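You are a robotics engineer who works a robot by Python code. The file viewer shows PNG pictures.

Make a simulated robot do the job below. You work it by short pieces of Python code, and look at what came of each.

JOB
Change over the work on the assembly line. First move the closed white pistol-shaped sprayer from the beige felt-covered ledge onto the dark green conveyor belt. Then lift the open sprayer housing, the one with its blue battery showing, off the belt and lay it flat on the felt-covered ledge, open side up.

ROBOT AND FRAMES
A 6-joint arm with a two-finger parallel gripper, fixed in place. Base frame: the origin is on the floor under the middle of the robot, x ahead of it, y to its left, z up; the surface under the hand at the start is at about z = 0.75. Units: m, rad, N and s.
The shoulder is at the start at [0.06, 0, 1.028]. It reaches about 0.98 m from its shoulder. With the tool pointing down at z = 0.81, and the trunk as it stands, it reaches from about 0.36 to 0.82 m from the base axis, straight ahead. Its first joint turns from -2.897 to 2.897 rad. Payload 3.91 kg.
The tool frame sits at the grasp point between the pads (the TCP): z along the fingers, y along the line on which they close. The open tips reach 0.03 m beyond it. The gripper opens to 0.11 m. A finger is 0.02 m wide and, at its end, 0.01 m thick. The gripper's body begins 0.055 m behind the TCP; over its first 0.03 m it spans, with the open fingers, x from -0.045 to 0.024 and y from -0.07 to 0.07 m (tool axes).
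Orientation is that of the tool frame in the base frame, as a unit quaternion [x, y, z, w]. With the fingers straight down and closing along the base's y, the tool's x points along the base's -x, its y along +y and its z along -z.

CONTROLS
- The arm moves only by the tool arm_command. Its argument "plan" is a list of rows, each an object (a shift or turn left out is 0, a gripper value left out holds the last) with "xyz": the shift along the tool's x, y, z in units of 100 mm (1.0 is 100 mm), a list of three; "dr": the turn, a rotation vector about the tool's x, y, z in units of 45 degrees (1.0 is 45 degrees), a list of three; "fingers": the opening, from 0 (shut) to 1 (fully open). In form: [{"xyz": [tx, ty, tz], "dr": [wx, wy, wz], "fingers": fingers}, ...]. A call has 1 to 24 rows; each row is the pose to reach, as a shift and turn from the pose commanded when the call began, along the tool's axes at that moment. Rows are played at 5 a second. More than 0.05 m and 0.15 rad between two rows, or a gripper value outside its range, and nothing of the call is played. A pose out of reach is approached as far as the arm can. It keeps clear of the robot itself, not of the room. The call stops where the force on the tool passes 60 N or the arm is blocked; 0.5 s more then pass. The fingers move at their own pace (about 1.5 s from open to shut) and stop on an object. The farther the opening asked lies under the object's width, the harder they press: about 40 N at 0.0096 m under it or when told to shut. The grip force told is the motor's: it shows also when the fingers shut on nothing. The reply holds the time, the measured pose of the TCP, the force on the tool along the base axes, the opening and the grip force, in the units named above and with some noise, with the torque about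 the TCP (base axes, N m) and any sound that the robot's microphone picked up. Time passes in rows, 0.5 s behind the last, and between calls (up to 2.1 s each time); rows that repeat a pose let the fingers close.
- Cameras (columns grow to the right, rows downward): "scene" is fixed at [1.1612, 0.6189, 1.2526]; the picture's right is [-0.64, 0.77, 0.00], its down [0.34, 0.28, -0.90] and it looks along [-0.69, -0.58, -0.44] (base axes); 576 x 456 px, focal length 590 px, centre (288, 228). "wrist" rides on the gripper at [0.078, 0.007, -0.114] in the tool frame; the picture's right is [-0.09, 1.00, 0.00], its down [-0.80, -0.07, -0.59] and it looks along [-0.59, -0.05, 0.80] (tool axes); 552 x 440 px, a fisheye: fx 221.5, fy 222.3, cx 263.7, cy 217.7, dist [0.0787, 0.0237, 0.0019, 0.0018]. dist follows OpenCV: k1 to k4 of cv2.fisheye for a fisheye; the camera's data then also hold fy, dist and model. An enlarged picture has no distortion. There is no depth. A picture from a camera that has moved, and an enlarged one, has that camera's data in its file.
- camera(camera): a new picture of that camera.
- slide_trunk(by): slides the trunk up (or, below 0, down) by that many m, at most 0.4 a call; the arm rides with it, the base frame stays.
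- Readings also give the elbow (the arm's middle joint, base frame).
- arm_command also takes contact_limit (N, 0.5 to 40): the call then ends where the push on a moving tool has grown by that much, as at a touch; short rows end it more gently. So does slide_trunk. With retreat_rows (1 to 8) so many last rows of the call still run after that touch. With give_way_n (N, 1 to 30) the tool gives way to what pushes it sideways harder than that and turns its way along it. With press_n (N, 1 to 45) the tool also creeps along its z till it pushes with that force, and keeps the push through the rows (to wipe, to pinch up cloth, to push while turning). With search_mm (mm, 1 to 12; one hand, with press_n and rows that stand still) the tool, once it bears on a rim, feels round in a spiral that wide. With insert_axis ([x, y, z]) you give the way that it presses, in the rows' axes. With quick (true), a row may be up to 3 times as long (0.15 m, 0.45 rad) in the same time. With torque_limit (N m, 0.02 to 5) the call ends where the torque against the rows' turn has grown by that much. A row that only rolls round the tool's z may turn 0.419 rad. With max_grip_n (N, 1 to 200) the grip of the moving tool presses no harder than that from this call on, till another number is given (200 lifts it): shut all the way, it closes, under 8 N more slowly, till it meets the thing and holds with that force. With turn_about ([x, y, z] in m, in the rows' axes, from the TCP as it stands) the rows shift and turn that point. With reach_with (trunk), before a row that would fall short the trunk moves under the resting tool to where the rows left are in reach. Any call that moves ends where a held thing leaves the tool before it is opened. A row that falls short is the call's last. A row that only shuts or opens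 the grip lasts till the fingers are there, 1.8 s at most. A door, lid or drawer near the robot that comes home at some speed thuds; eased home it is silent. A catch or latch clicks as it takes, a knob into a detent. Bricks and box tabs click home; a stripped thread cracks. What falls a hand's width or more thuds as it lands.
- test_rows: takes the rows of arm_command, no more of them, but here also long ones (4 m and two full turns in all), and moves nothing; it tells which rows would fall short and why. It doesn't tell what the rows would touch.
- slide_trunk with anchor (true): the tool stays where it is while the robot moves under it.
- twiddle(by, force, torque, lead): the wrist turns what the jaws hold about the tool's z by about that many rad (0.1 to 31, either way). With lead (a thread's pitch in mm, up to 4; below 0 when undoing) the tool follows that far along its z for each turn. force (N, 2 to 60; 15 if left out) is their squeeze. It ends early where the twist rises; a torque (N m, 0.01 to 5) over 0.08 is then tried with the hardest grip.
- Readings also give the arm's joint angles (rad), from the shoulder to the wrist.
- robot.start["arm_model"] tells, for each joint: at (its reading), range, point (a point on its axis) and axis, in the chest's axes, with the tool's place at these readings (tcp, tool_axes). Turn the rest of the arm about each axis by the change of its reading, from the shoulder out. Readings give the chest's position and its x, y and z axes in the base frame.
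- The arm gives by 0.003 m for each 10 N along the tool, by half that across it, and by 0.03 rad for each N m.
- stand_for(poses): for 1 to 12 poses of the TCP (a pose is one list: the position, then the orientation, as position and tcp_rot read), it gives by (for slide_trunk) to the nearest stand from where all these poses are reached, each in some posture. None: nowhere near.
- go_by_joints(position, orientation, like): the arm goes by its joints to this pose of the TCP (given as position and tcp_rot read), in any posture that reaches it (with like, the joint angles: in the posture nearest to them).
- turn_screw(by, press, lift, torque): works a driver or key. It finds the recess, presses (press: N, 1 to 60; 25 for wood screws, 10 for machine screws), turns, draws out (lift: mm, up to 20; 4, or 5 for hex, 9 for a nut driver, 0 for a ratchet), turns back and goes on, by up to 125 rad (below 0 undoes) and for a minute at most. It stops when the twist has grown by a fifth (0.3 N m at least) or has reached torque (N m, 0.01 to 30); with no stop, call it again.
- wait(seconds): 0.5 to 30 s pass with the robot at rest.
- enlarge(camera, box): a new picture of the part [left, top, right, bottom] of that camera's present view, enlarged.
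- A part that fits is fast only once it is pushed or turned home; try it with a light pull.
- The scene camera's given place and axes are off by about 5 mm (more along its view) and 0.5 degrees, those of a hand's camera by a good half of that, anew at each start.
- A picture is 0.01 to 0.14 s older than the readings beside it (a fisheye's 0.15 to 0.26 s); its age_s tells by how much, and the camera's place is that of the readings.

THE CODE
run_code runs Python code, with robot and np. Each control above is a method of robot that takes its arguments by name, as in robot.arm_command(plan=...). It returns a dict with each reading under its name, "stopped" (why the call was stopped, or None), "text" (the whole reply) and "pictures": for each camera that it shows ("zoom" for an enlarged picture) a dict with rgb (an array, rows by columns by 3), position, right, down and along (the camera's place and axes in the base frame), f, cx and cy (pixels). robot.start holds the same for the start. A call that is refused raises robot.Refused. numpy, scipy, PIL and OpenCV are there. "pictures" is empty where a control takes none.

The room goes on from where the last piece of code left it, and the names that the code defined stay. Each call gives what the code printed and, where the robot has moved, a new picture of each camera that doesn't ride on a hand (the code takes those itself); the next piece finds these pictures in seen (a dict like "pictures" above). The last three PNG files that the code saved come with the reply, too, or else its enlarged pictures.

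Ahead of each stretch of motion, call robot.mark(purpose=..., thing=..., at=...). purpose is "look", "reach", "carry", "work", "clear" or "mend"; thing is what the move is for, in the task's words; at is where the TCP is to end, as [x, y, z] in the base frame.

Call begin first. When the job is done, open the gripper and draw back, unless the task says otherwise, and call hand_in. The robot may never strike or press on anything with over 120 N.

Request:
begin()

```text
The code runs in /workdir/runs/start0.
t: 0.0
position: [0.449, -0.1132, 1.0399]
tcp_rot: [0.0, 1.0, 0.0, 0.0]
contact_force: [0.1, 0.4, -1.3]
wrist_torque: [0.02, 0.02, 0.01]
width: 0.1099
finger_force: 0.1
joint angles: [0.281, 0.103, 0.0, 2.065, 0.0, 0.974, -0.281]
elbow: [0.1387, -0.0227, 1.4213]
trunk travel left (down, up): [-0.453, 0.157]
chest position: [-0.0001, 0.0, 1.0276]
chest axes: [[1.0, -0.0002, -0.0001], [0.0002, 1.0, 0.0], [0.0001, 0.0, 1.0]]
at 0 s; pictures: scene
```

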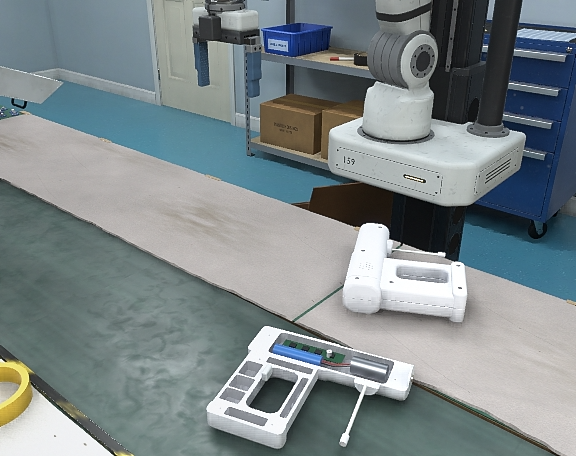

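```python
from PIL import Image
import json
print({k:v for k,v in robot.start.items() if k not in('pictures','text')})
s=robot.camera(camera='scene'); S0=s['pictures']['scene']
print({k:v for k,v in S0.items() if k!='rgb'})
w=robot.camera(camera='wrist'); W0=w['pictures']['wrist']
print({k:v for k,v in W0.items() if k!='rgb'})
Image.fromarray(W0['rgb']).resize((1104,880),Image.LANCZOS).save('w0.png')
z1=robot.enlarge(camera='scene',box=[325,205,485,335])['pictures']['zoom']
z2=robot.enlarge(camera='scene',box=[195,290,425,456])['pictures']['zoom']
print({k:v for k,v in z1.items() if k!='rgb'},z1['rgb'].shape)
Image.fromarray(z1['rgb']).save('z1.png');Image.fromarray(z2['rgb']).save('z2.png')
```

```text
{'stopped': None, 't': 0.0, 'position': [0.449, -0.1132, 1.0399], 'tcp_rot': [0.0, 1.0, 0.0, 0.0], 'contact_force': [0.1, 0.4, -1.3], 'wrist_torque': [0.02, 0.02, 0.01], 'width': 0.1099, 'finger_force': 0.1, 'joint angles': [0.281, 0.103, 0.0, 2.065, 0.0, 0.974, -0.281], 'elbow': [0.1387, -0.0227, 1.4213], 'trunk travel left (down, up)': [-0.453, 0.157], 'chest position': [-0.0001, 0.0, 1.0276], 'chest axes': [[1.0, -0.0002, -0.0001], [0.0002, 1.0, 0.0], [0.0001, 0.0, 1.0]], 'arm_model': {'at': [0.28152, 0.1035, 0.0, 2.0642, -0.00017, 0.97372, -0.28082], 'range': [[-2.86234, 2.86234], [-1.46608, 2.05949], [0.0, 0.0], [0.03491, 2.56563], [-2.86234, 2.86234], [-2.00713, 2.00713], [-3.00197, 3.00197]], 'point': [[0.0599, 0.0, -0.1598], [0.0599, 0.0, 0.0002], [0.0718, -0.0035, 0.1195], [0.1357, -0.0219, 0.3941], [0.2502, -0.055, 0.3588], [0.4501, -0.1129, 0.2174], [0.4501, -0.1129, 0.1474]], 'axis': [[0.0001, 0.0, -1.0], [0.2778, 0.9606, 0.0], [0.0, 0.0, 0.0], [0.2778, 0.9606, 0.0], [0.7946, -0.2298, -0.562], [0.2777, 0.9607, -0.0001], [0.0002, -0.0002, -1.0]], 'slides': [False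, False, False, False, False, False, False], 'tcp': [0.4502, -0.1129, 0.0124], 'tool_axes': [[-1.0, 0.0005, -0.0002], [0.0005, 1.0, -0.0002], [0.0002, -0.0002, -1.0]]}}
{'position': array([1.1612, 0.6189, 1.2526]), 'right': array([-0.6437,  0.7653,  0.    ]), 'down': array([ 0.337 ,  0.2834, -0.8978]), 'along': array([-0.6871, -0.578 , -0.4403]), 'f': 590.5, 'cx': 288.0, 'cy': 228.0, 'age_s': 0.114}
{'position': array([ 0.3722, -0.1069,  1.1535]), 'right': array([8.810e-02, 9.962e-01, 6.000e-04]), 'down': array([ 0.8008, -0.0712,  0.5946]), 'along': array([ 0.5924, -0.0519, -0.804 ]), 'f': 221.5, 'cx': 263.7, 'cy': 217.7, 'fy': 222.3, 'dist': array([0.0787, 0.0237, 0.0019, 0.0018]), 'model': 'fisheye', 'age_s': 0.24}
{'position': array([1.1612, 0.6189, 1.2526]), 'right': array([-0.6437,  0.7653,  0.    ]), 'down': array([ 0.337 ,  0.2834, -0.8978]), 'along': array([-0.6871, -0.578 , -0.4403]), 'f': 2071.1, 'cx': -122.4, 'cy': 80.7, 'age_s': 0.114} (456, 576, 3)
at 0 s; pictures: w0.png, z1.png, z2.png
```

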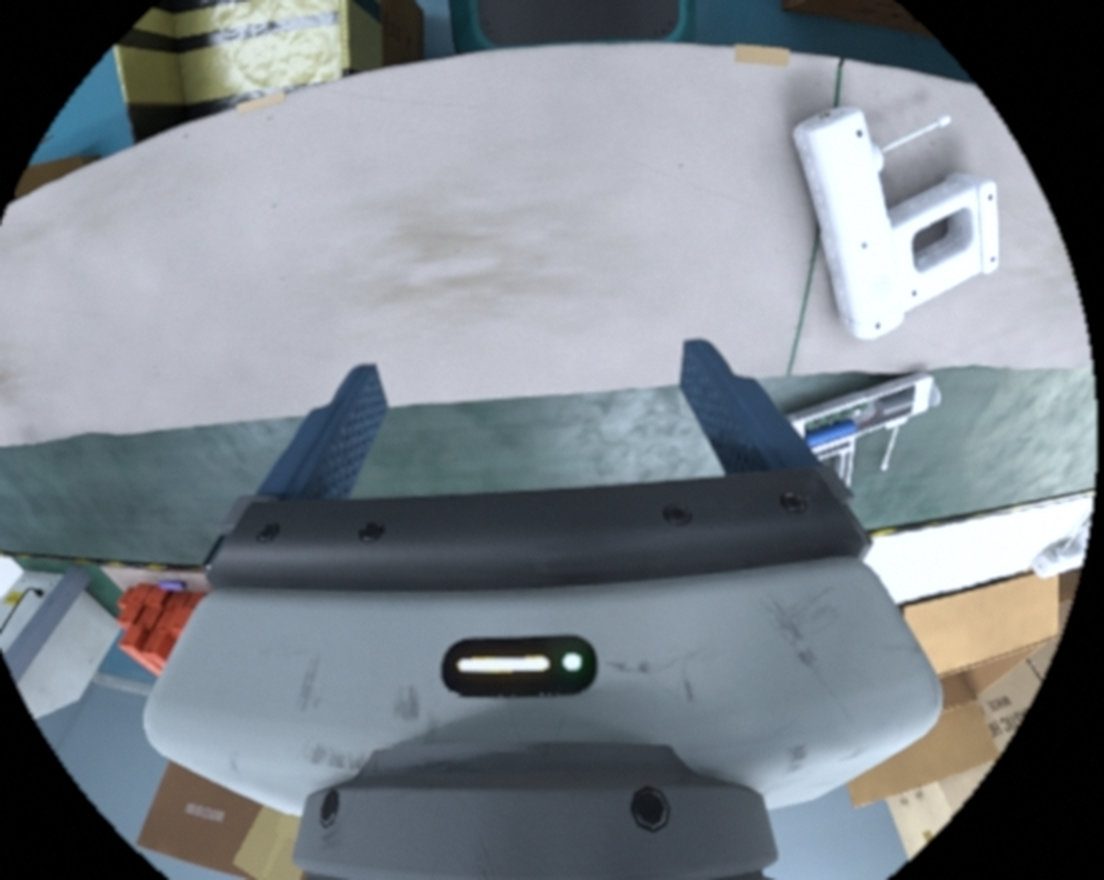

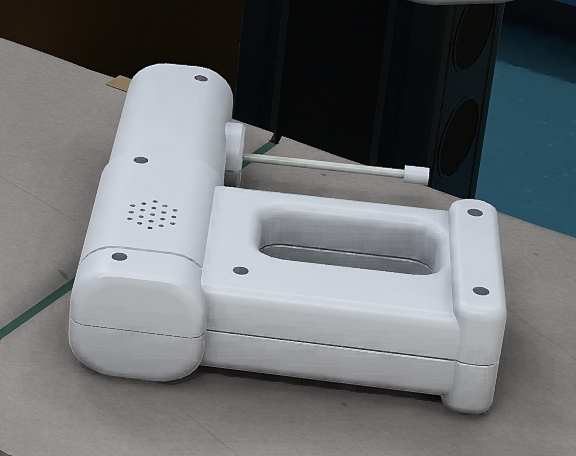

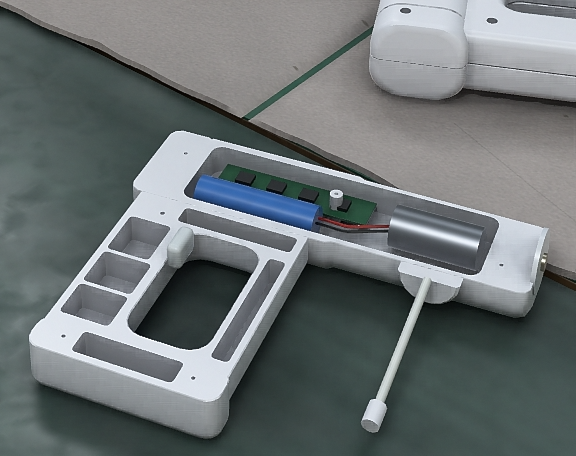

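```python
wz1=robot.enlarge(camera='wrist',box=[380,40,520,180])['pictures']['zoom']
wz2=robot.enlarge(camera='wrist',box=[380,160,500,260])['pictures']['zoom']
for z in (wz1,wz2): print({k:v for k,v in z.items() if k!='rgb'},z['rgb'].shape)
Image.fromarray(wz1['rgb']).resize((1104,880),Image.LANCZOS).save('a.png');Image.fromarray(wz2['rgb']).resize((1104,880),Image.LANCZOS).save('b.png')
Image.fromarray(S0['rgb']).resize((1152,912),Image.LANCZOS).save('c.png')
```

```text
{'position': array([ 0.3722, -0.1069,  1.1535]), 'right': array([8.810e-02, 9.962e-01, 6.000e-04]), 'down': array([ 0.8008, -0.0712,  0.5946]), 'along': array([ 0.5924, -0.0519, -0.804 ]), 'f': 281.5, 'cx': -51.9, 'cy': 603.5, 'age_s': 0.24} (552, 552, 3)
{'position': array([ 0.3722, -0.1069,  1.1535]), 'right': array([8.810e-02, 9.962e-01, 6.000e-04]), 'down': array([ 0.8008, -0.0712,  0.5946]), 'along': array([ 0.5924, -0.0519, -0.804 ]), 'f': 593.9, 'cx': -335.4, 'cy': 305.4, 'age_s': 0.24} (552, 552, 3)
at 0 s; pictures: a.png, b.png, c.png
```

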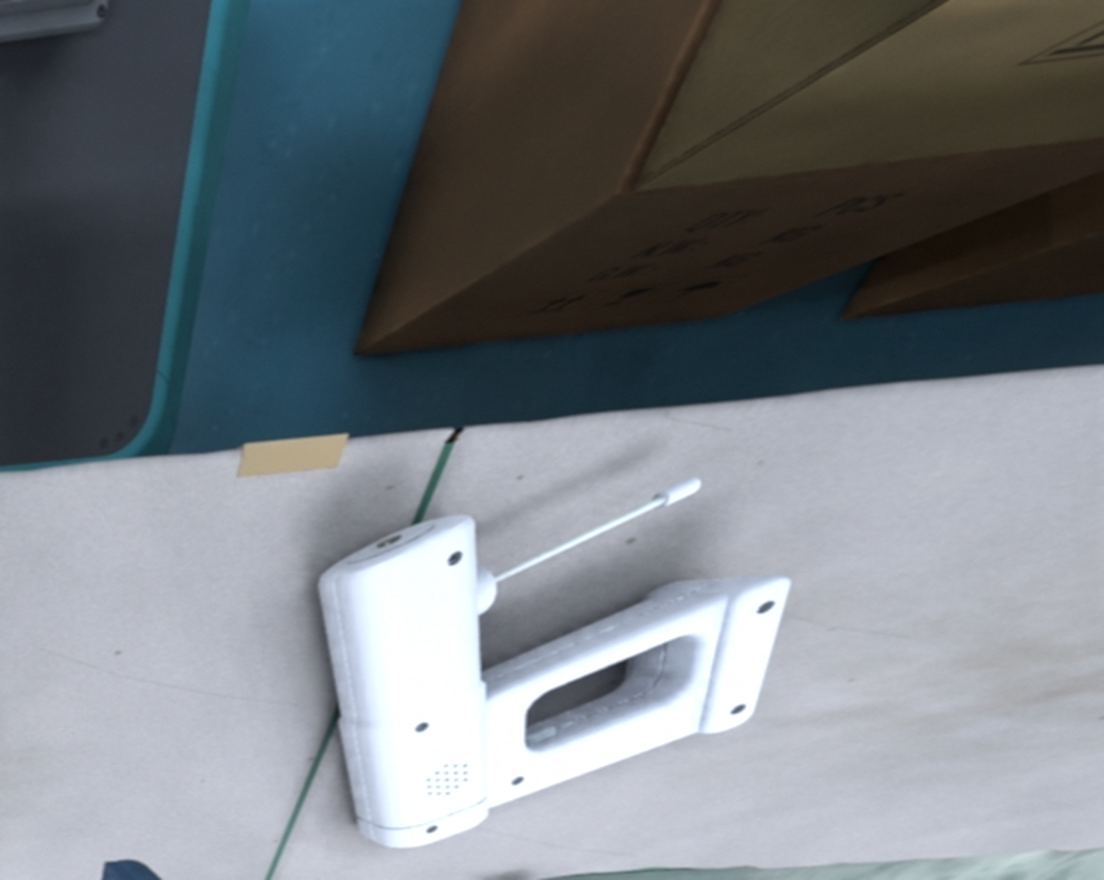

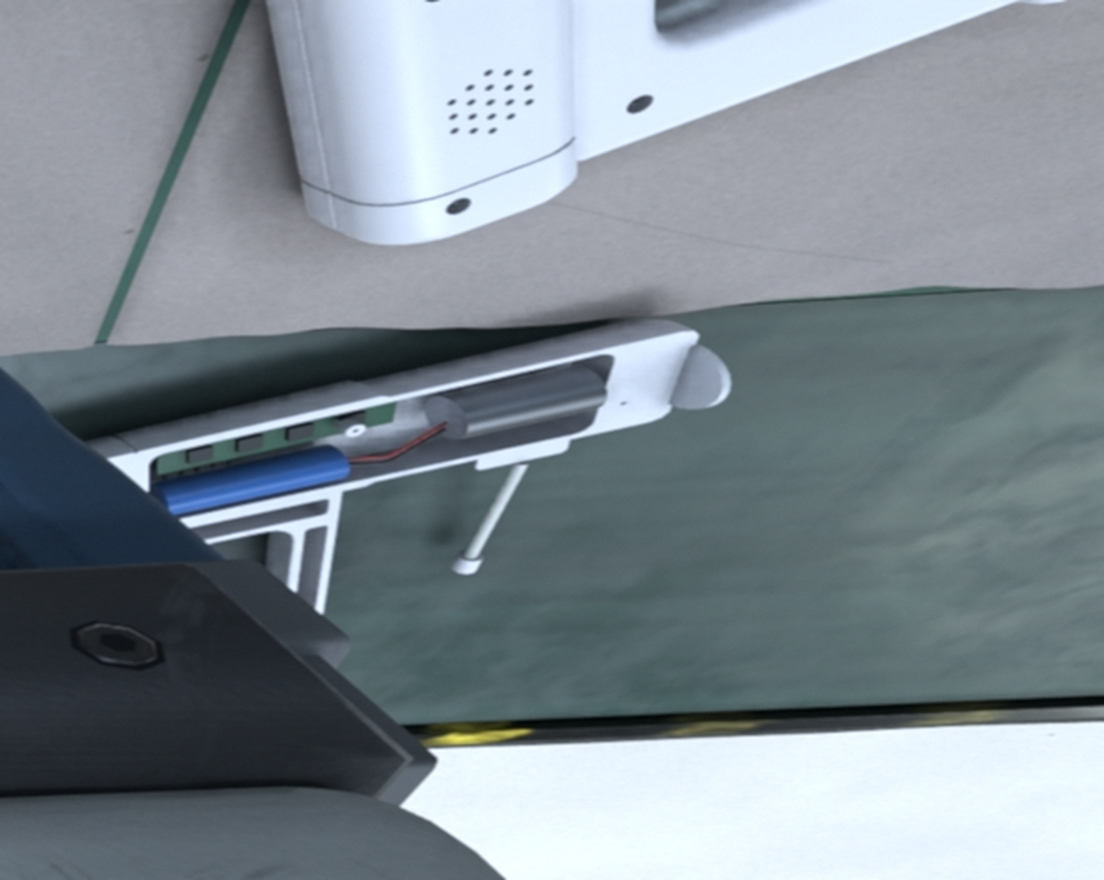

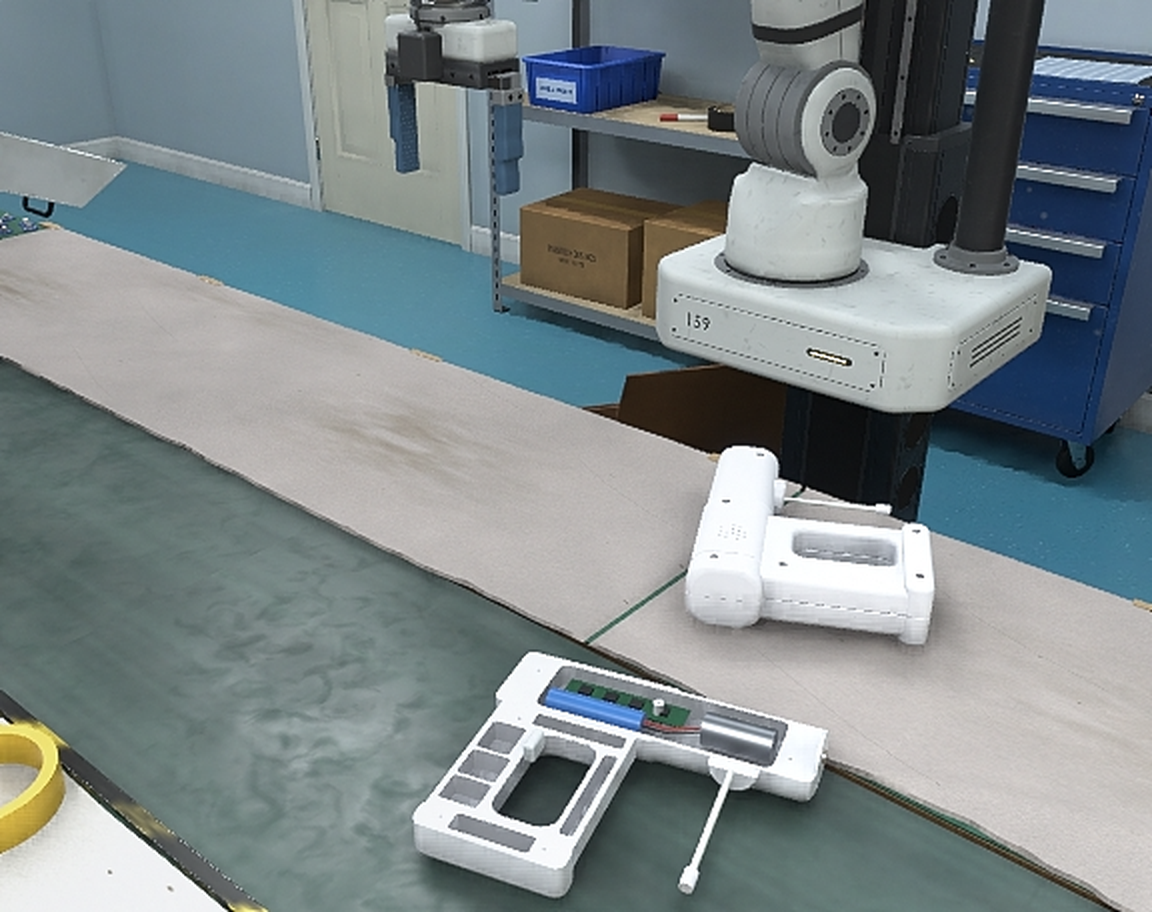

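```python
import cv2
from scipy.spatial.transform import Rotation as R
np.set_printoptions(precision=4,suppress=True)
def ray(c,u,v):
    if c.get('model')=='fisheye':
        K=np.array([[c['f'],0,c['cx']],[0,c['fy'],c['cy']],[0,0,1.]])
        x,y=cv2.fisheye.undistortPoints(np.array([[[u,v]]],float),K,np.array(c['dist'],float))[0,0]
    else:
        x=(u-c['cx'])/c['f'];y=(v-c['cy'])/c.get('fy',c['f'])
    d=c['along']+x*c['right']+y*c['down']
    return np.array(c['position']),d/np.linalg.norm(d)
def tri(*obs):
    A=np.zeros((3,3));b=np.zeros(3);rs=[ray(*o) for o in obs]
    for p,d in rs:
        M=np.eye(3)-np.outer(d,d);A+=M;b+=M@p
    X=np.linalg.solve(A,b)
    return X,max(np.linalg.norm(np.cross(X-p,d)) for p,d in rs)
def onz(c,u,v,z):
    p,d=ray(c,u,v);return p+d*(z-p[2])/d[2]
def proj(c,X):
    d=np.atleast_2d(X)-c['position'];P=np.stack([d@c['right'],d@c['down'],d@c['along']],-1)
    if c.get('model')=='fisheye':
        r=np.hypot(P[:,0],P[:,1]);th=np.arctan2(r,P[:,2]);k=c['dist']
        t=th*(1+k[0]*th**2+k[1]*th**4+k[2]*th**6+k[3]*th**8)
        return np.stack([c['cx']+c['f']*t*P[:,0]/r,c['cy']+c['fy']*t*P[:,1]/r],-1)
    return np.stack([c['cx']+c['f']*P[:,0]/P[:,2],c['cy']+c['f']*P[:,1]/P[:,2]],-1)
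q=lambda u,v:(u/2,v*552/880)
for n,a,b in [('nose screw',(201,78),(455,558)),('mid screw',(141,160),(421,727)),('rear screw',(119,257),(432,829)),('handle screw',(241,270),(517,780)),('foot f',(474,212),(766,607)),('foot r',(481,291),(738,709)),('tube tip',(428,175),(699,484)),('tape end',(276,140),(455,436))]:
    print(n,*tri((z1,*a),(wz1,*q(*b))))
for n,a,b in [('post',(337,194),(355,431)),('tubetip',(373,418),(467,566)),('nose hole',(501,265),(624,403)),('tape end',(246,118),(102,342)),('rear screw',(405,11),(458,206)),('handle screw',(491,21),(640,104))]:
    print(n,*tri((z2,*a),(wz2,*q(*b))))
```

```text
nose screw [0.3613 0.1528 0.8066] 0.00033664805862550614
mid screw [0.4514 0.1776 0.8068] 0.00022986360197845799
rear screw [0.5277 0.2178 0.8065] 0.00021748262526706356
handle screw [0.4954 0.257  0.8003] 0.00023517458723446813
foot f [0.3979 0.3141 0.8064] 0.00026664352973433523
foot r [0.4553 0.3446 0.8059] 0.0002729011310422151
tube tip [0.3375 0.2656 0.7826] 0.0003071617785704908
tape end [0.3028 0.1658 0.7531] 0.0003760084500285037
post [0.6547 0.263  0.772 ] 0.00019970335490531685
tubetip [0.7587 0.3595 0.7616] 0.00031863555932741365
nose hole [0.6474 0.3566 0.772 ] 0.00013572627412359385
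tape end [0.6096 0.1656 0.7513] 0.0005841728911880193
rear screw [0.5277 0.2175 0.8063] 0.00015568488959884599
handle screw [0.4961 0.2571 0.8003] 0.00024187122404813904
at 0 s; pictures: none, as the robot has not moved
```

```python
def ortho(c,z,x0,x1,y0,y1,res=0.0005,step=0.05):
    xs=np.arange(x0,x1,res);ys=np.arange(y0,y1,res)
    X,Y=np.meshgrid(xs,ys,indexing='ij')
    uv=proj(c,np.stack([X.ravel(),Y.ravel(),np.full(X.size,z)],-1)).reshape(*X.shape,2).astype(np.float32)
    im=cv2.remap(np.ascontiguousarray(c['rgb']),uv[...,0],uv[...,1],cv2.INTER_CUBIC)
    for x in np.arange(np.ceil(x0/step)*step,x1,step):
        r=int(round((x-x0)/res));cv2.line(im,(0,r),(im.shape[1],r),(255,0,0),1);cv2.putText(im,'x%.2f'%x,(2,r-2),0,0.45,(255,255,0),1)
    for y in np.arange(np.ceil(y0/step)*step,y1,step):
        r=int(round((y-y0)/res));cv2.line(im,(r,0),(r,im.shape[0]),(255,0,0),1);cv2.putText(im,'y%.2f'%y,(r+2,12),0,0.45,(255,255,0),1)
    return im
Image.fromarray(ortho(S0,0.75,0.2,1.05,-0.5,0.6,0.001,0.1)).save('a.png')
Image.fromarray(np.hstack([ortho(z1,0.802,0.29,0.59,0.1,0.4),ortho(wz1,0.802,0.29,0.59,0.1,0.4)])).save('b.png')
Image.fromarray(np.hstack([ortho(z2,0.768,0.58,0.88,0.12,0.42),ortho(wz2,0.768,0.58,0.88,0.12,0.42)])).save('c.png')
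```

```text
at 0 s; pictures: a.png, b.png, c.png
```

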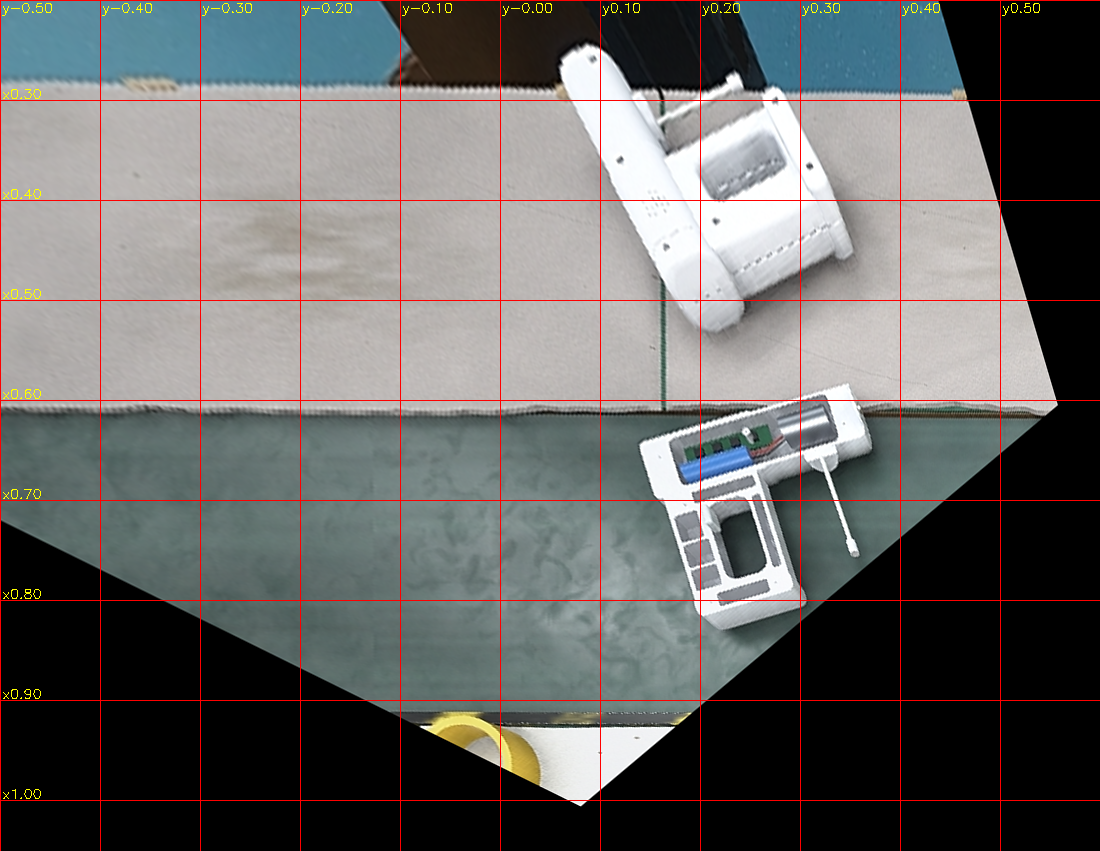

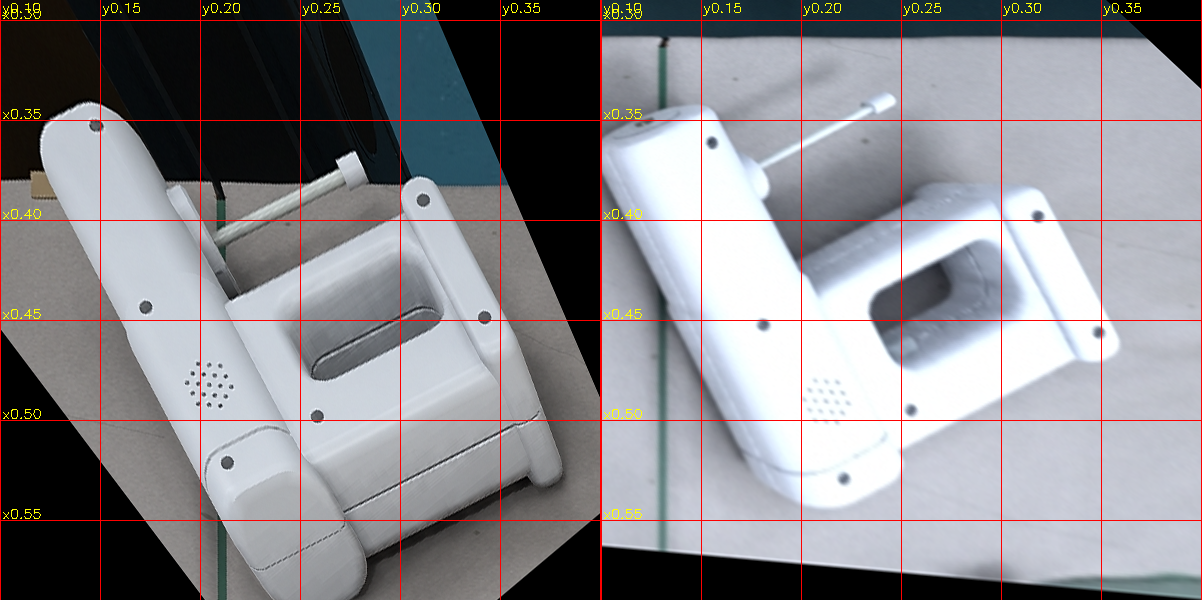

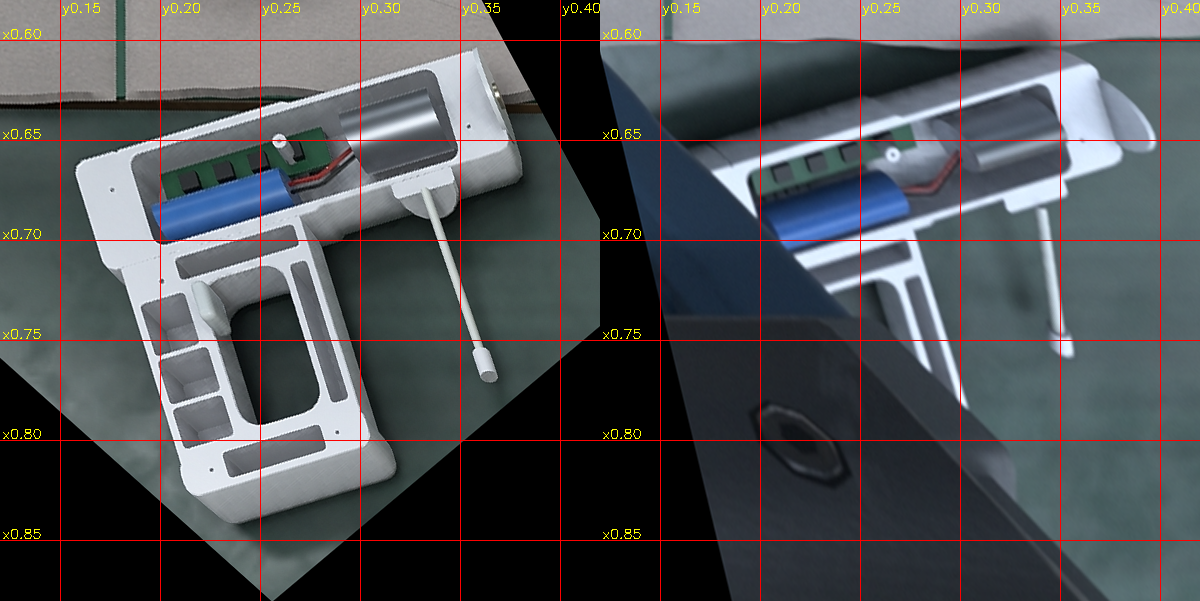

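```python
def ortho2(c,z,O,U,V,u0,u1,v0,v1,res=0.00025,step=0.02):
    us=np.arange(u0,u1,res);vs=np.arange(v0,v1,res)
    VV,UU=np.meshgrid(vs,us,indexing='ij')
    P=np.array(O)[None,:2]+UU.reshape(-1,1)*U[:2]+VV.reshape(-1,1)*V[:2]
    uv=proj(c,np.c_[P,np.full(len(P),z)]).reshape(*UU.shape,2).astype(np.float32)
    im=cv2.remap(np.ascontiguousarray(c['rgb']),uv[...,0],uv[...,1],cv2.INTER_CUBIC);g=im.copy()
    for x in np.arange(np.ceil(v0/step)*step,v1,step):
        r=int(round((x-v0)/res));cv2.line(g,(0,r),(im.shape[1],r),(255,0,0),1)
    for y in np.arange(np.ceil(u0/step)*step,u1,step):
        r=int(round((y-u0)/res));cv2.line(g,(r,0),(r,im.shape[0]),(255,0,0),1)
    im=cv2.addWeighted(im,0.55,g,0.45,0)
    for x in np.arange(np.ceil(v0/step)*step,v1,step):
        cv2.putText(im,'%d'%round(x*1000),(2,int((x-v0)/res)-2),0,0.45,(255,255,0),1)
    for y in np.arange(np.ceil(u0/step)*step,u1,step):
        cv2.putText(im,'%d'%round(y*1000),(int((y-u0)/res)+2,12),0,0.45,(255,255,0),1)
    return im
dirv=lambda a:np.array([np.cos(np.radians(a)),np.sin(np.radians(a)),0])
Oh=np.array([0.692,0.172,0]);Uh=dirv(107);Vh=dirv(17)
Image.fromarray(ortho2(z2,0.772,Oh,Uh,Vh,-0.02,0.23,-0.05,0.18)).save('a.png')
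Os=np.array([0.543,0.226,0]);Us=dirv(208);Vs=dirv(118)
Image.fromarray(ortho2(z1,0.8003,Os,Us,Vs,-0.04,0.23,-0.05,0.18)).save('b.png')
Image.fromarray(ortho2(z1,0.779,Os,Us,Vs,-0.04,0.23,-0.05,0.18)).save('c.png')
```

```text
at 0 s; pictures: a.png, b.png, c.png
```

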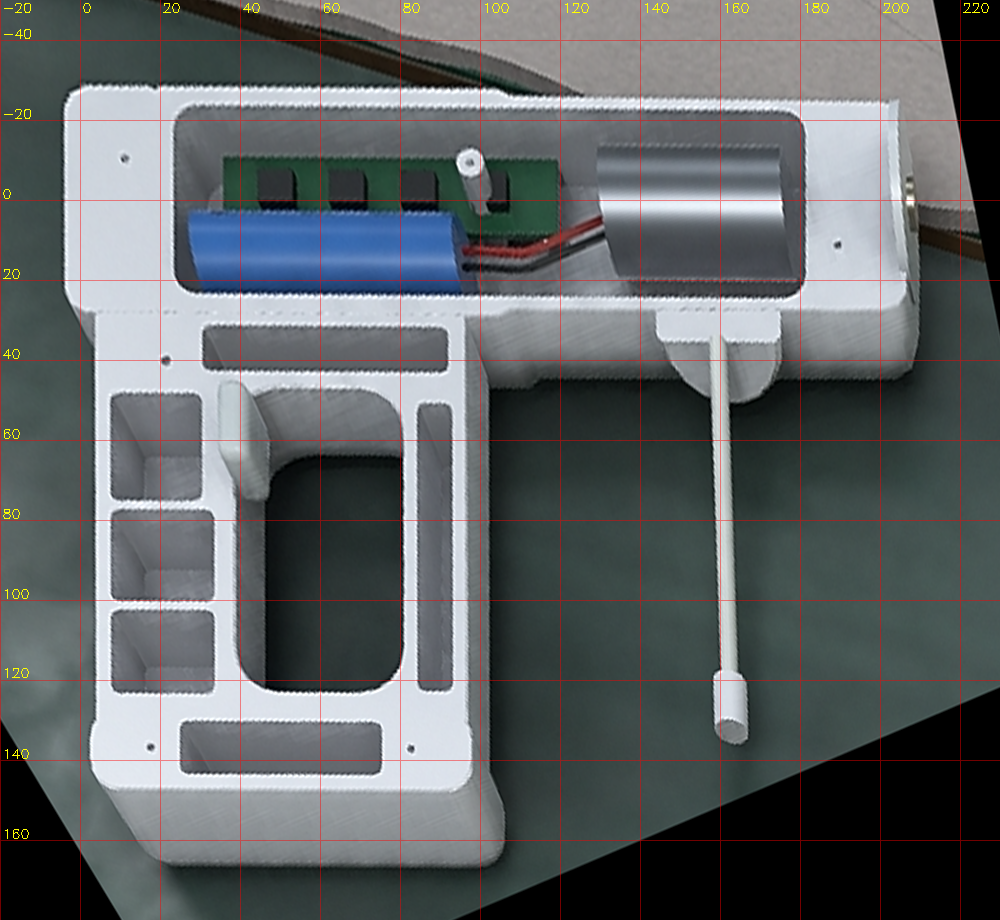

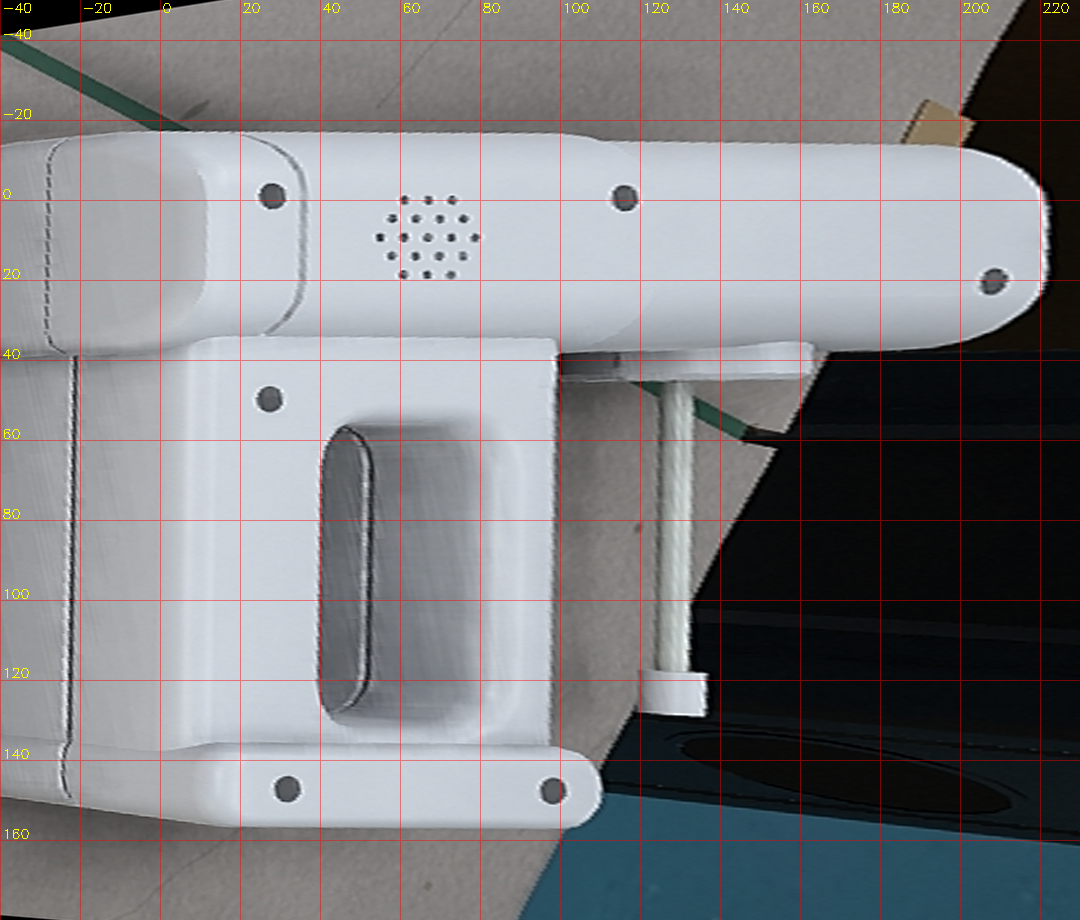

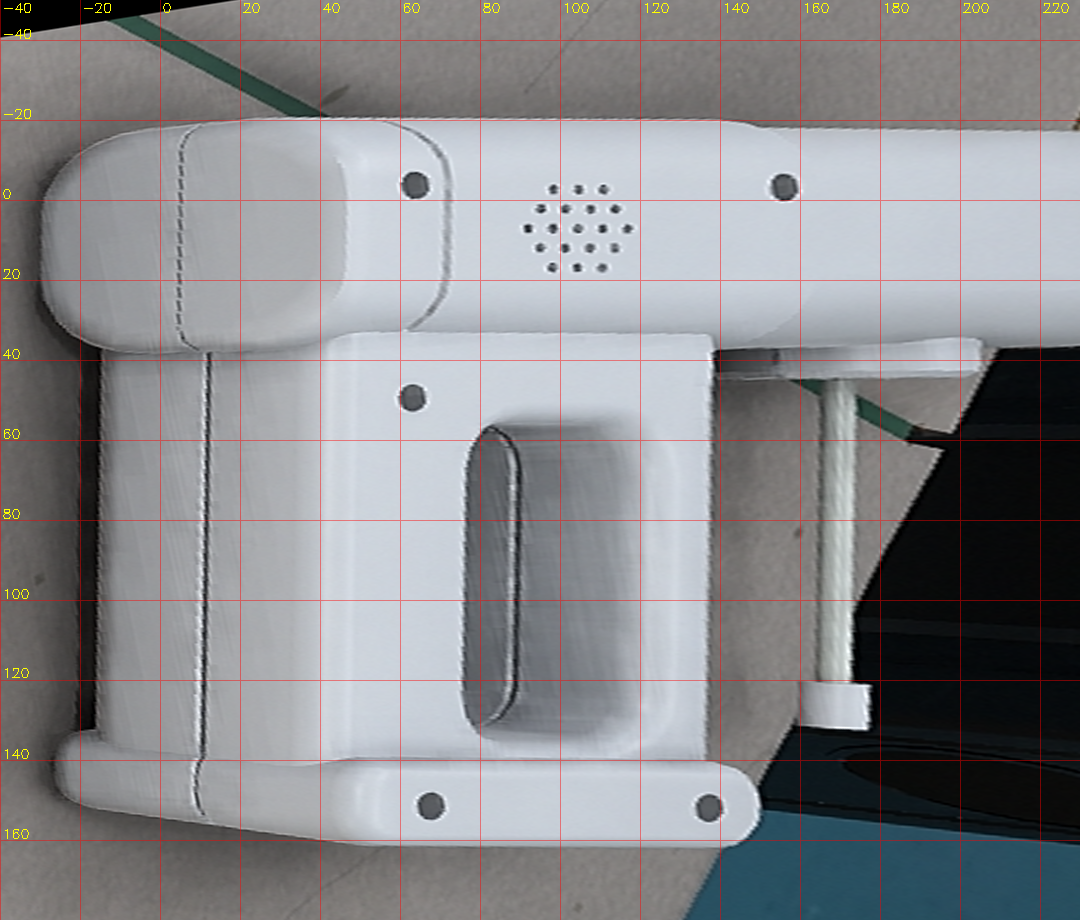

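```python
zf=robot.enlarge(camera='scene',box=[170,0,290,105])['pictures']['zoom']
im=zf['rgb'].copy()
p0=np.array([0.4501,-0.1129,1.04])
for sy in(-1,1):
  for dx in(-0.01,0.01):
    for dy in (0.055,0.065):
      u,v=proj(zf,p0+[dx,sy*dy,-0.03])[0];cv2.circle(im,(int(round(u)),int(round(v))),2,(255,0,0),-1)
Image.fromarray(im).resize((1152,912),Image.LANCZOS).save('a.png')
R0=R.from_quat([0,1,0,0])
def ori(yaw): return R.from_euler('z',yaw,degrees=True)*R0
def fit2d(L,Wp):
    L=np.array(L,float);Wp=np.array(Wp)[:,:2];a=L-L.mean(0);b=Wp-Wp.mean(0)
    th=np.arctan2((a[:,0]*b[:,1]-a[:,1]*b[:,0]).sum(),(a*b).sum());Rm=np.array([[np.cos(th),-np.sin(th)],[np.sin(th),np.cos(th)]])
    O=Wp.mean(0)-Rm@L.mean(0);return np.r_[O,0],np.degrees(th),np.abs(L@Rm.T+O-Wp).max()
LOC=np.array([(189,11),(97.5,-10),(11,-10),(21.5,40),(83,137),(17.5,137)])*[1e-3,-1e-3]
Os,As,e=fit2d(LOC,[(0.3613,0.1528),(0.4514,0.1776),(0.5277,0.2178),(0.4957,0.257),(0.3979,0.3141),(0.4553,0.3446)])
print(Os,As,e)
Gs=Os+0.061*dirv(As)+0.0095*dirv(As-90);print(Gs)
Gh=Oh+0.061*Uh+0.0095*Vh;print(Gh)
P=lambda p,y:list(map(float,p))+list(map(float,ori(y).as_quat()))
print(robot.stand_for(poses=[P([*Gs[:2],0.787],28),P([0.78,-0.07,0.778],10),P([0.78,-0.07,0.88],10),P([*Gh[:2],0.778],-73),P([0.42,0.26,0.786],-73)])['text'])
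```

```text
[0.5337 0.2312 0.    ] -152.4784091548206 0.0011022519153528476
[0.4752 0.2114 0.    ]
[0.6833 0.2331 0.    ]
by: 0.0
at 0 s; pictures: scene, a.png
```

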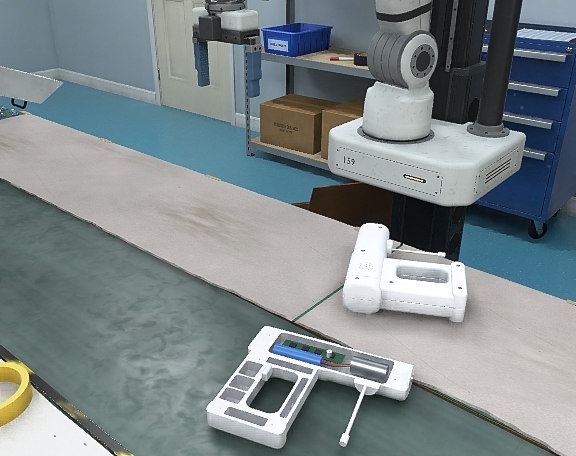

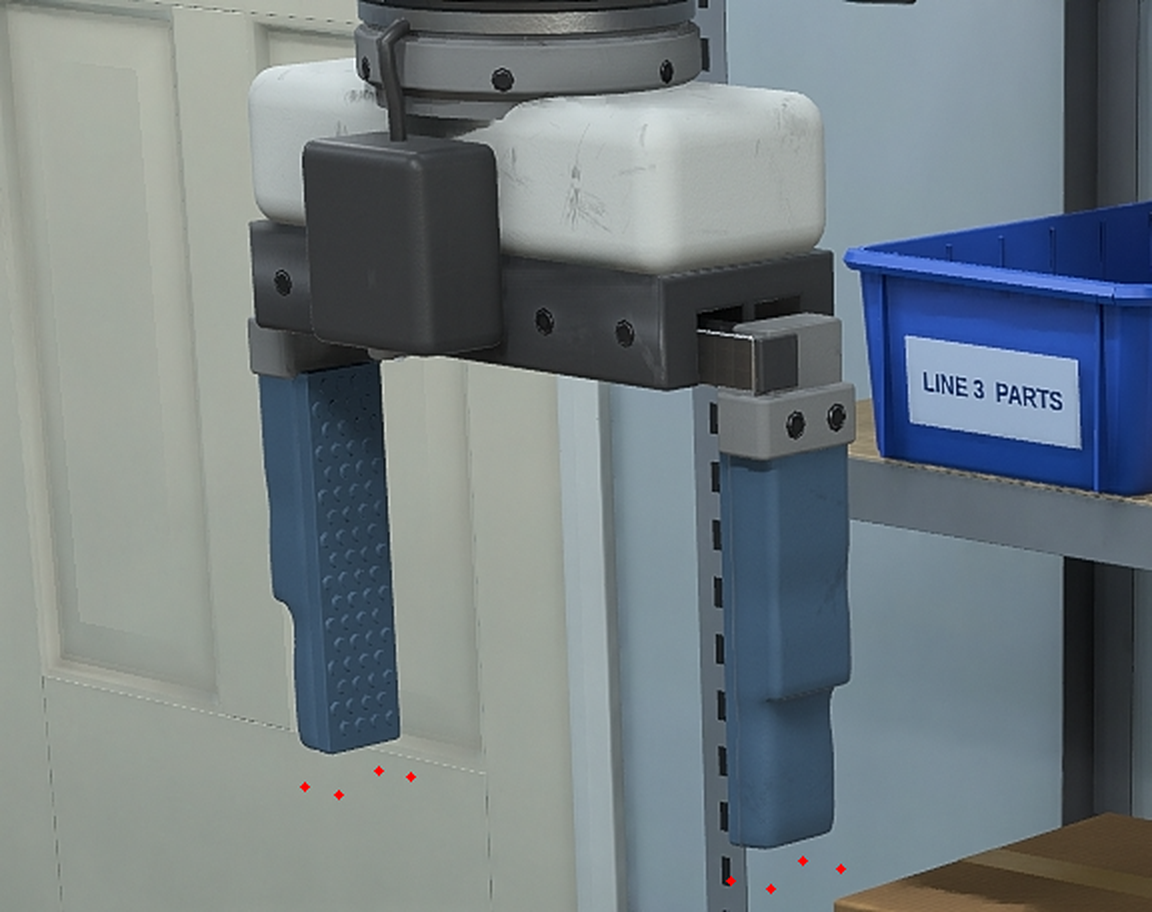

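```python
from scipy.interpolate import CubicSpline
cmd={'p':np.array([0.4501,-0.1129,1.04]),'yaw':0.0}
def rows_for(path):
    Rc=ori(cmd['yaw']);out=[]
    for p,y,f in path:
        r={'xyz':(Rc.inv().apply(np.array(p)-cmd['p'])*10).tolist(),'dr':((Rc.inv()*ori(y)).as_rotvec()/(np.pi/4)).tolist()}
        if f is not None:r['fingers']=float(f)
        out.append(r)
    return out
def show(r):
    print({k:r[k] for k in('t','stopped','position','tcp_rot','contact_force','wrist_torque','width','finger_force') if k in r})
    ex=[l for l in r['text'].split('\n') if l.split(':')[0] not in('t','position','tcp_rot','contact_force','wrist_torque','width','finger_force','elbow','chest axes','chest position','trunk travel left (down, up)')]
    print(ex)
def play(path,**kw):
    r=robot.arm_command(plan=rows_for(path),**kw)
    if r['stopped'] is None: cmd['p']=np.array(path[-1][0],float);cmd['yaw']=path[-1][1]
    else: cmd['p']=np.array(r['position'])
    show(r);return r
def bez(ctrl,yaw1,n,f=None,yr=(0,1)):
    from math import comb
    C=np.array([cmd['p']]+[np.array(c,float) for c in ctrl]);m=len(C)-1
    t=np.linspace(0,1,500)[:,None];B=sum(comb(m,i)*t**i*(1-t)**(m-i)*C[i] for i in range(m+1))
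    L=np.r_[0,np.cumsum(np.linalg.norm(np.diff(B,axis=0),axis=1))];L/=L[-1]
    out=[]
    for k in range(1,n+1):
        s=0.5-0.5*np.cos(np.pi*k/n)
        a=np.clip((s-yr[0])/(yr[1]-yr[0]),0,1)
        out.append((np.array([np.interp(s,L,B[:,j]) for j in range(3)]),cmd['yaw']+a*(yaw1-cmd['yaw']),f))
    return out
pre=np.array([Gs[0]+0.003,Gs[1]+0.003,0.885])
path=bez([[pre[0],pre[1],1.0],pre],27.5,14,1.0)
print(robot.test_rows(plan=rows_for(path))['text'])
robot.mark(purpose='reach',thing='closed white sprayer',at=[float(Gs[0]),float(Gs[1]),0.787])
r=play(path)
w=robot.camera(camera='wrist');W1=w['pictures']['wrist'];print({k:v for k,v in W1.items() if k!='rgb'})
Image.fromarray(W1['rgb']).resize((1104,880),Image.LANCZOS).save('a.png')
```

```text
every row is in reach
{'t': 3.3, 'stopped': None, 'position': [0.4787, 0.2144, 0.8858], 'tcp_rot': [-0.239, 0.971, 0.0, 0.0], 'contact_force': [0.4, 0.8, -0.2], 'wrist_torque': [0.0, -0.03, 0.02], 'width': 0.1099, 'finger_force': 0.0}
['joint angles: [-0.473, 0.483, 0.0, 2.023, -0.002, 0.637, -0.007]', "joints allow a turn about the tool's z of: [2.967, -2.967]"]
{'position': array([0.4069, 0.1832, 0.997 ]), 'right': array([-0.3849,  0.923 , -0.0015]), 'down': array([0.7419, 0.3104, 0.5944]), 'along': array([ 0.549 ,  0.2277, -0.8042]), 'f': 221.5, 'cx': 263.7, 'cy': 217.7, 'fy': 222.3, 'dist': array([0.0787, 0.0237, 0.0019, 0.0018]), 'model': 'fisheye', 'age_s': 0.22}
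at 3 s; pictures: scene, a.png
```

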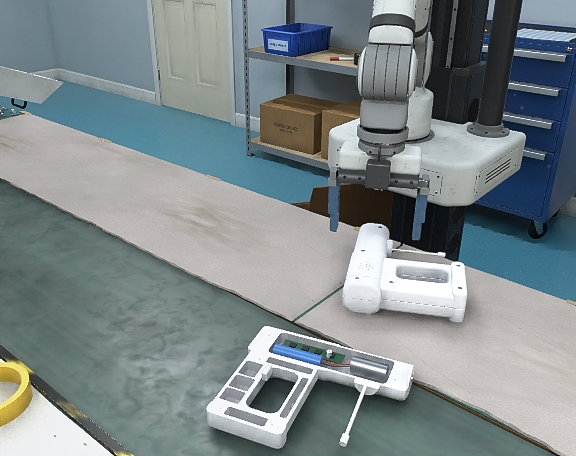

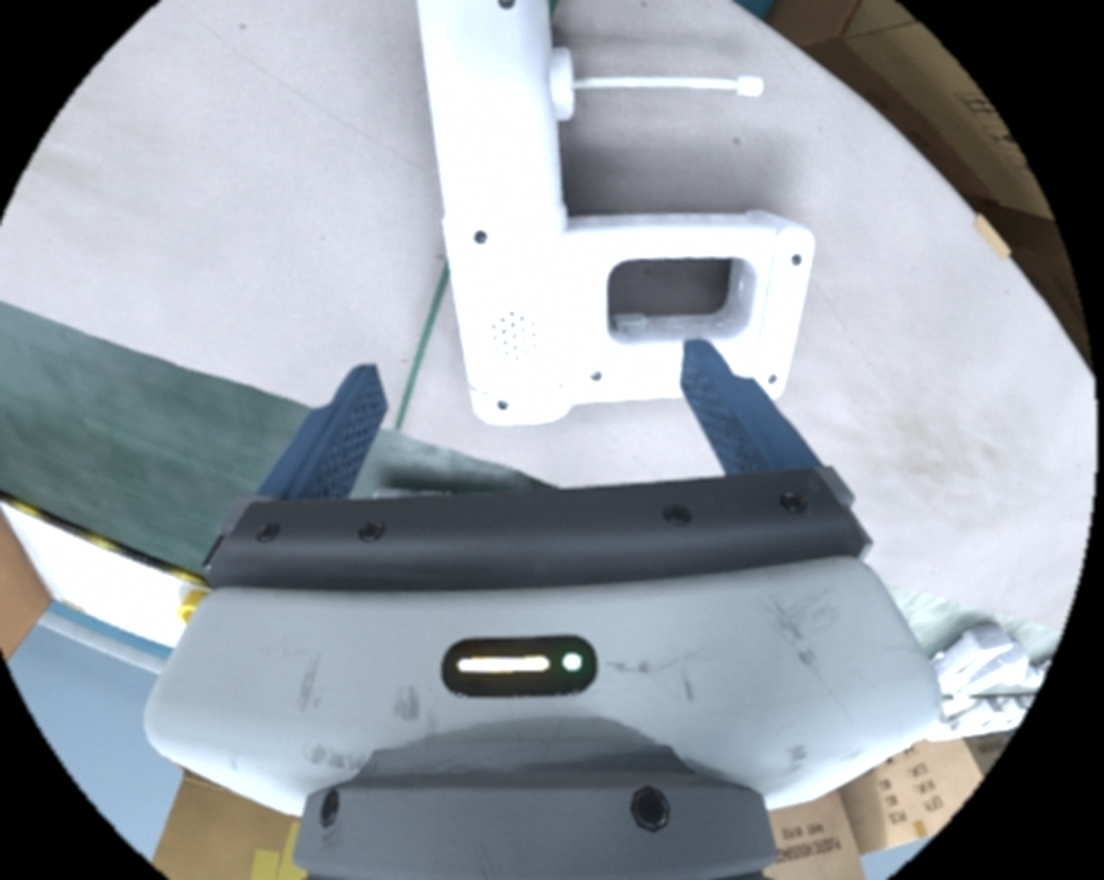

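```python
r1=w
wz3=robot.enlarge(camera='wrist',box=[215,75,420,230])['pictures']['zoom']
wz4=robot.enlarge(camera='wrist',box=[150,150,400,240])['pictures']['zoom']
zf2=robot.enlarge(camera='scene',box=[315,160,440,255])['pictures']['zoom']
def tips(p,q,wd=0.11):
    return np.array([np.array(p)+R.from_quat(q).apply([dx,sy*(wd/2+dy),0.03]) for sy in(-1,1) for dx in(-0.01,0.01) for dy in(0,0.01)])
def save(c,name,pts=None,s=2):
    im=cv2.resize(c['rgb'],None,fx=s,fy=s,interpolation=cv2.INTER_CUBIC)
    if pts is not None:
        for u,v in proj(c,pts): cv2.circle(im,(int(round(u*s)),int(round(v*s))),2,(255,0,0),-1)
    Image.fromarray(im).save(name)
T=tips(r['position'],r['tcp_rot']);rA=r
save(wz3,'a.png',T);save(wz4,'b.png',T);save(zf2,'c.png',T)
```

```text
at 3 s; pictures: a.png, b.png, c.png
```

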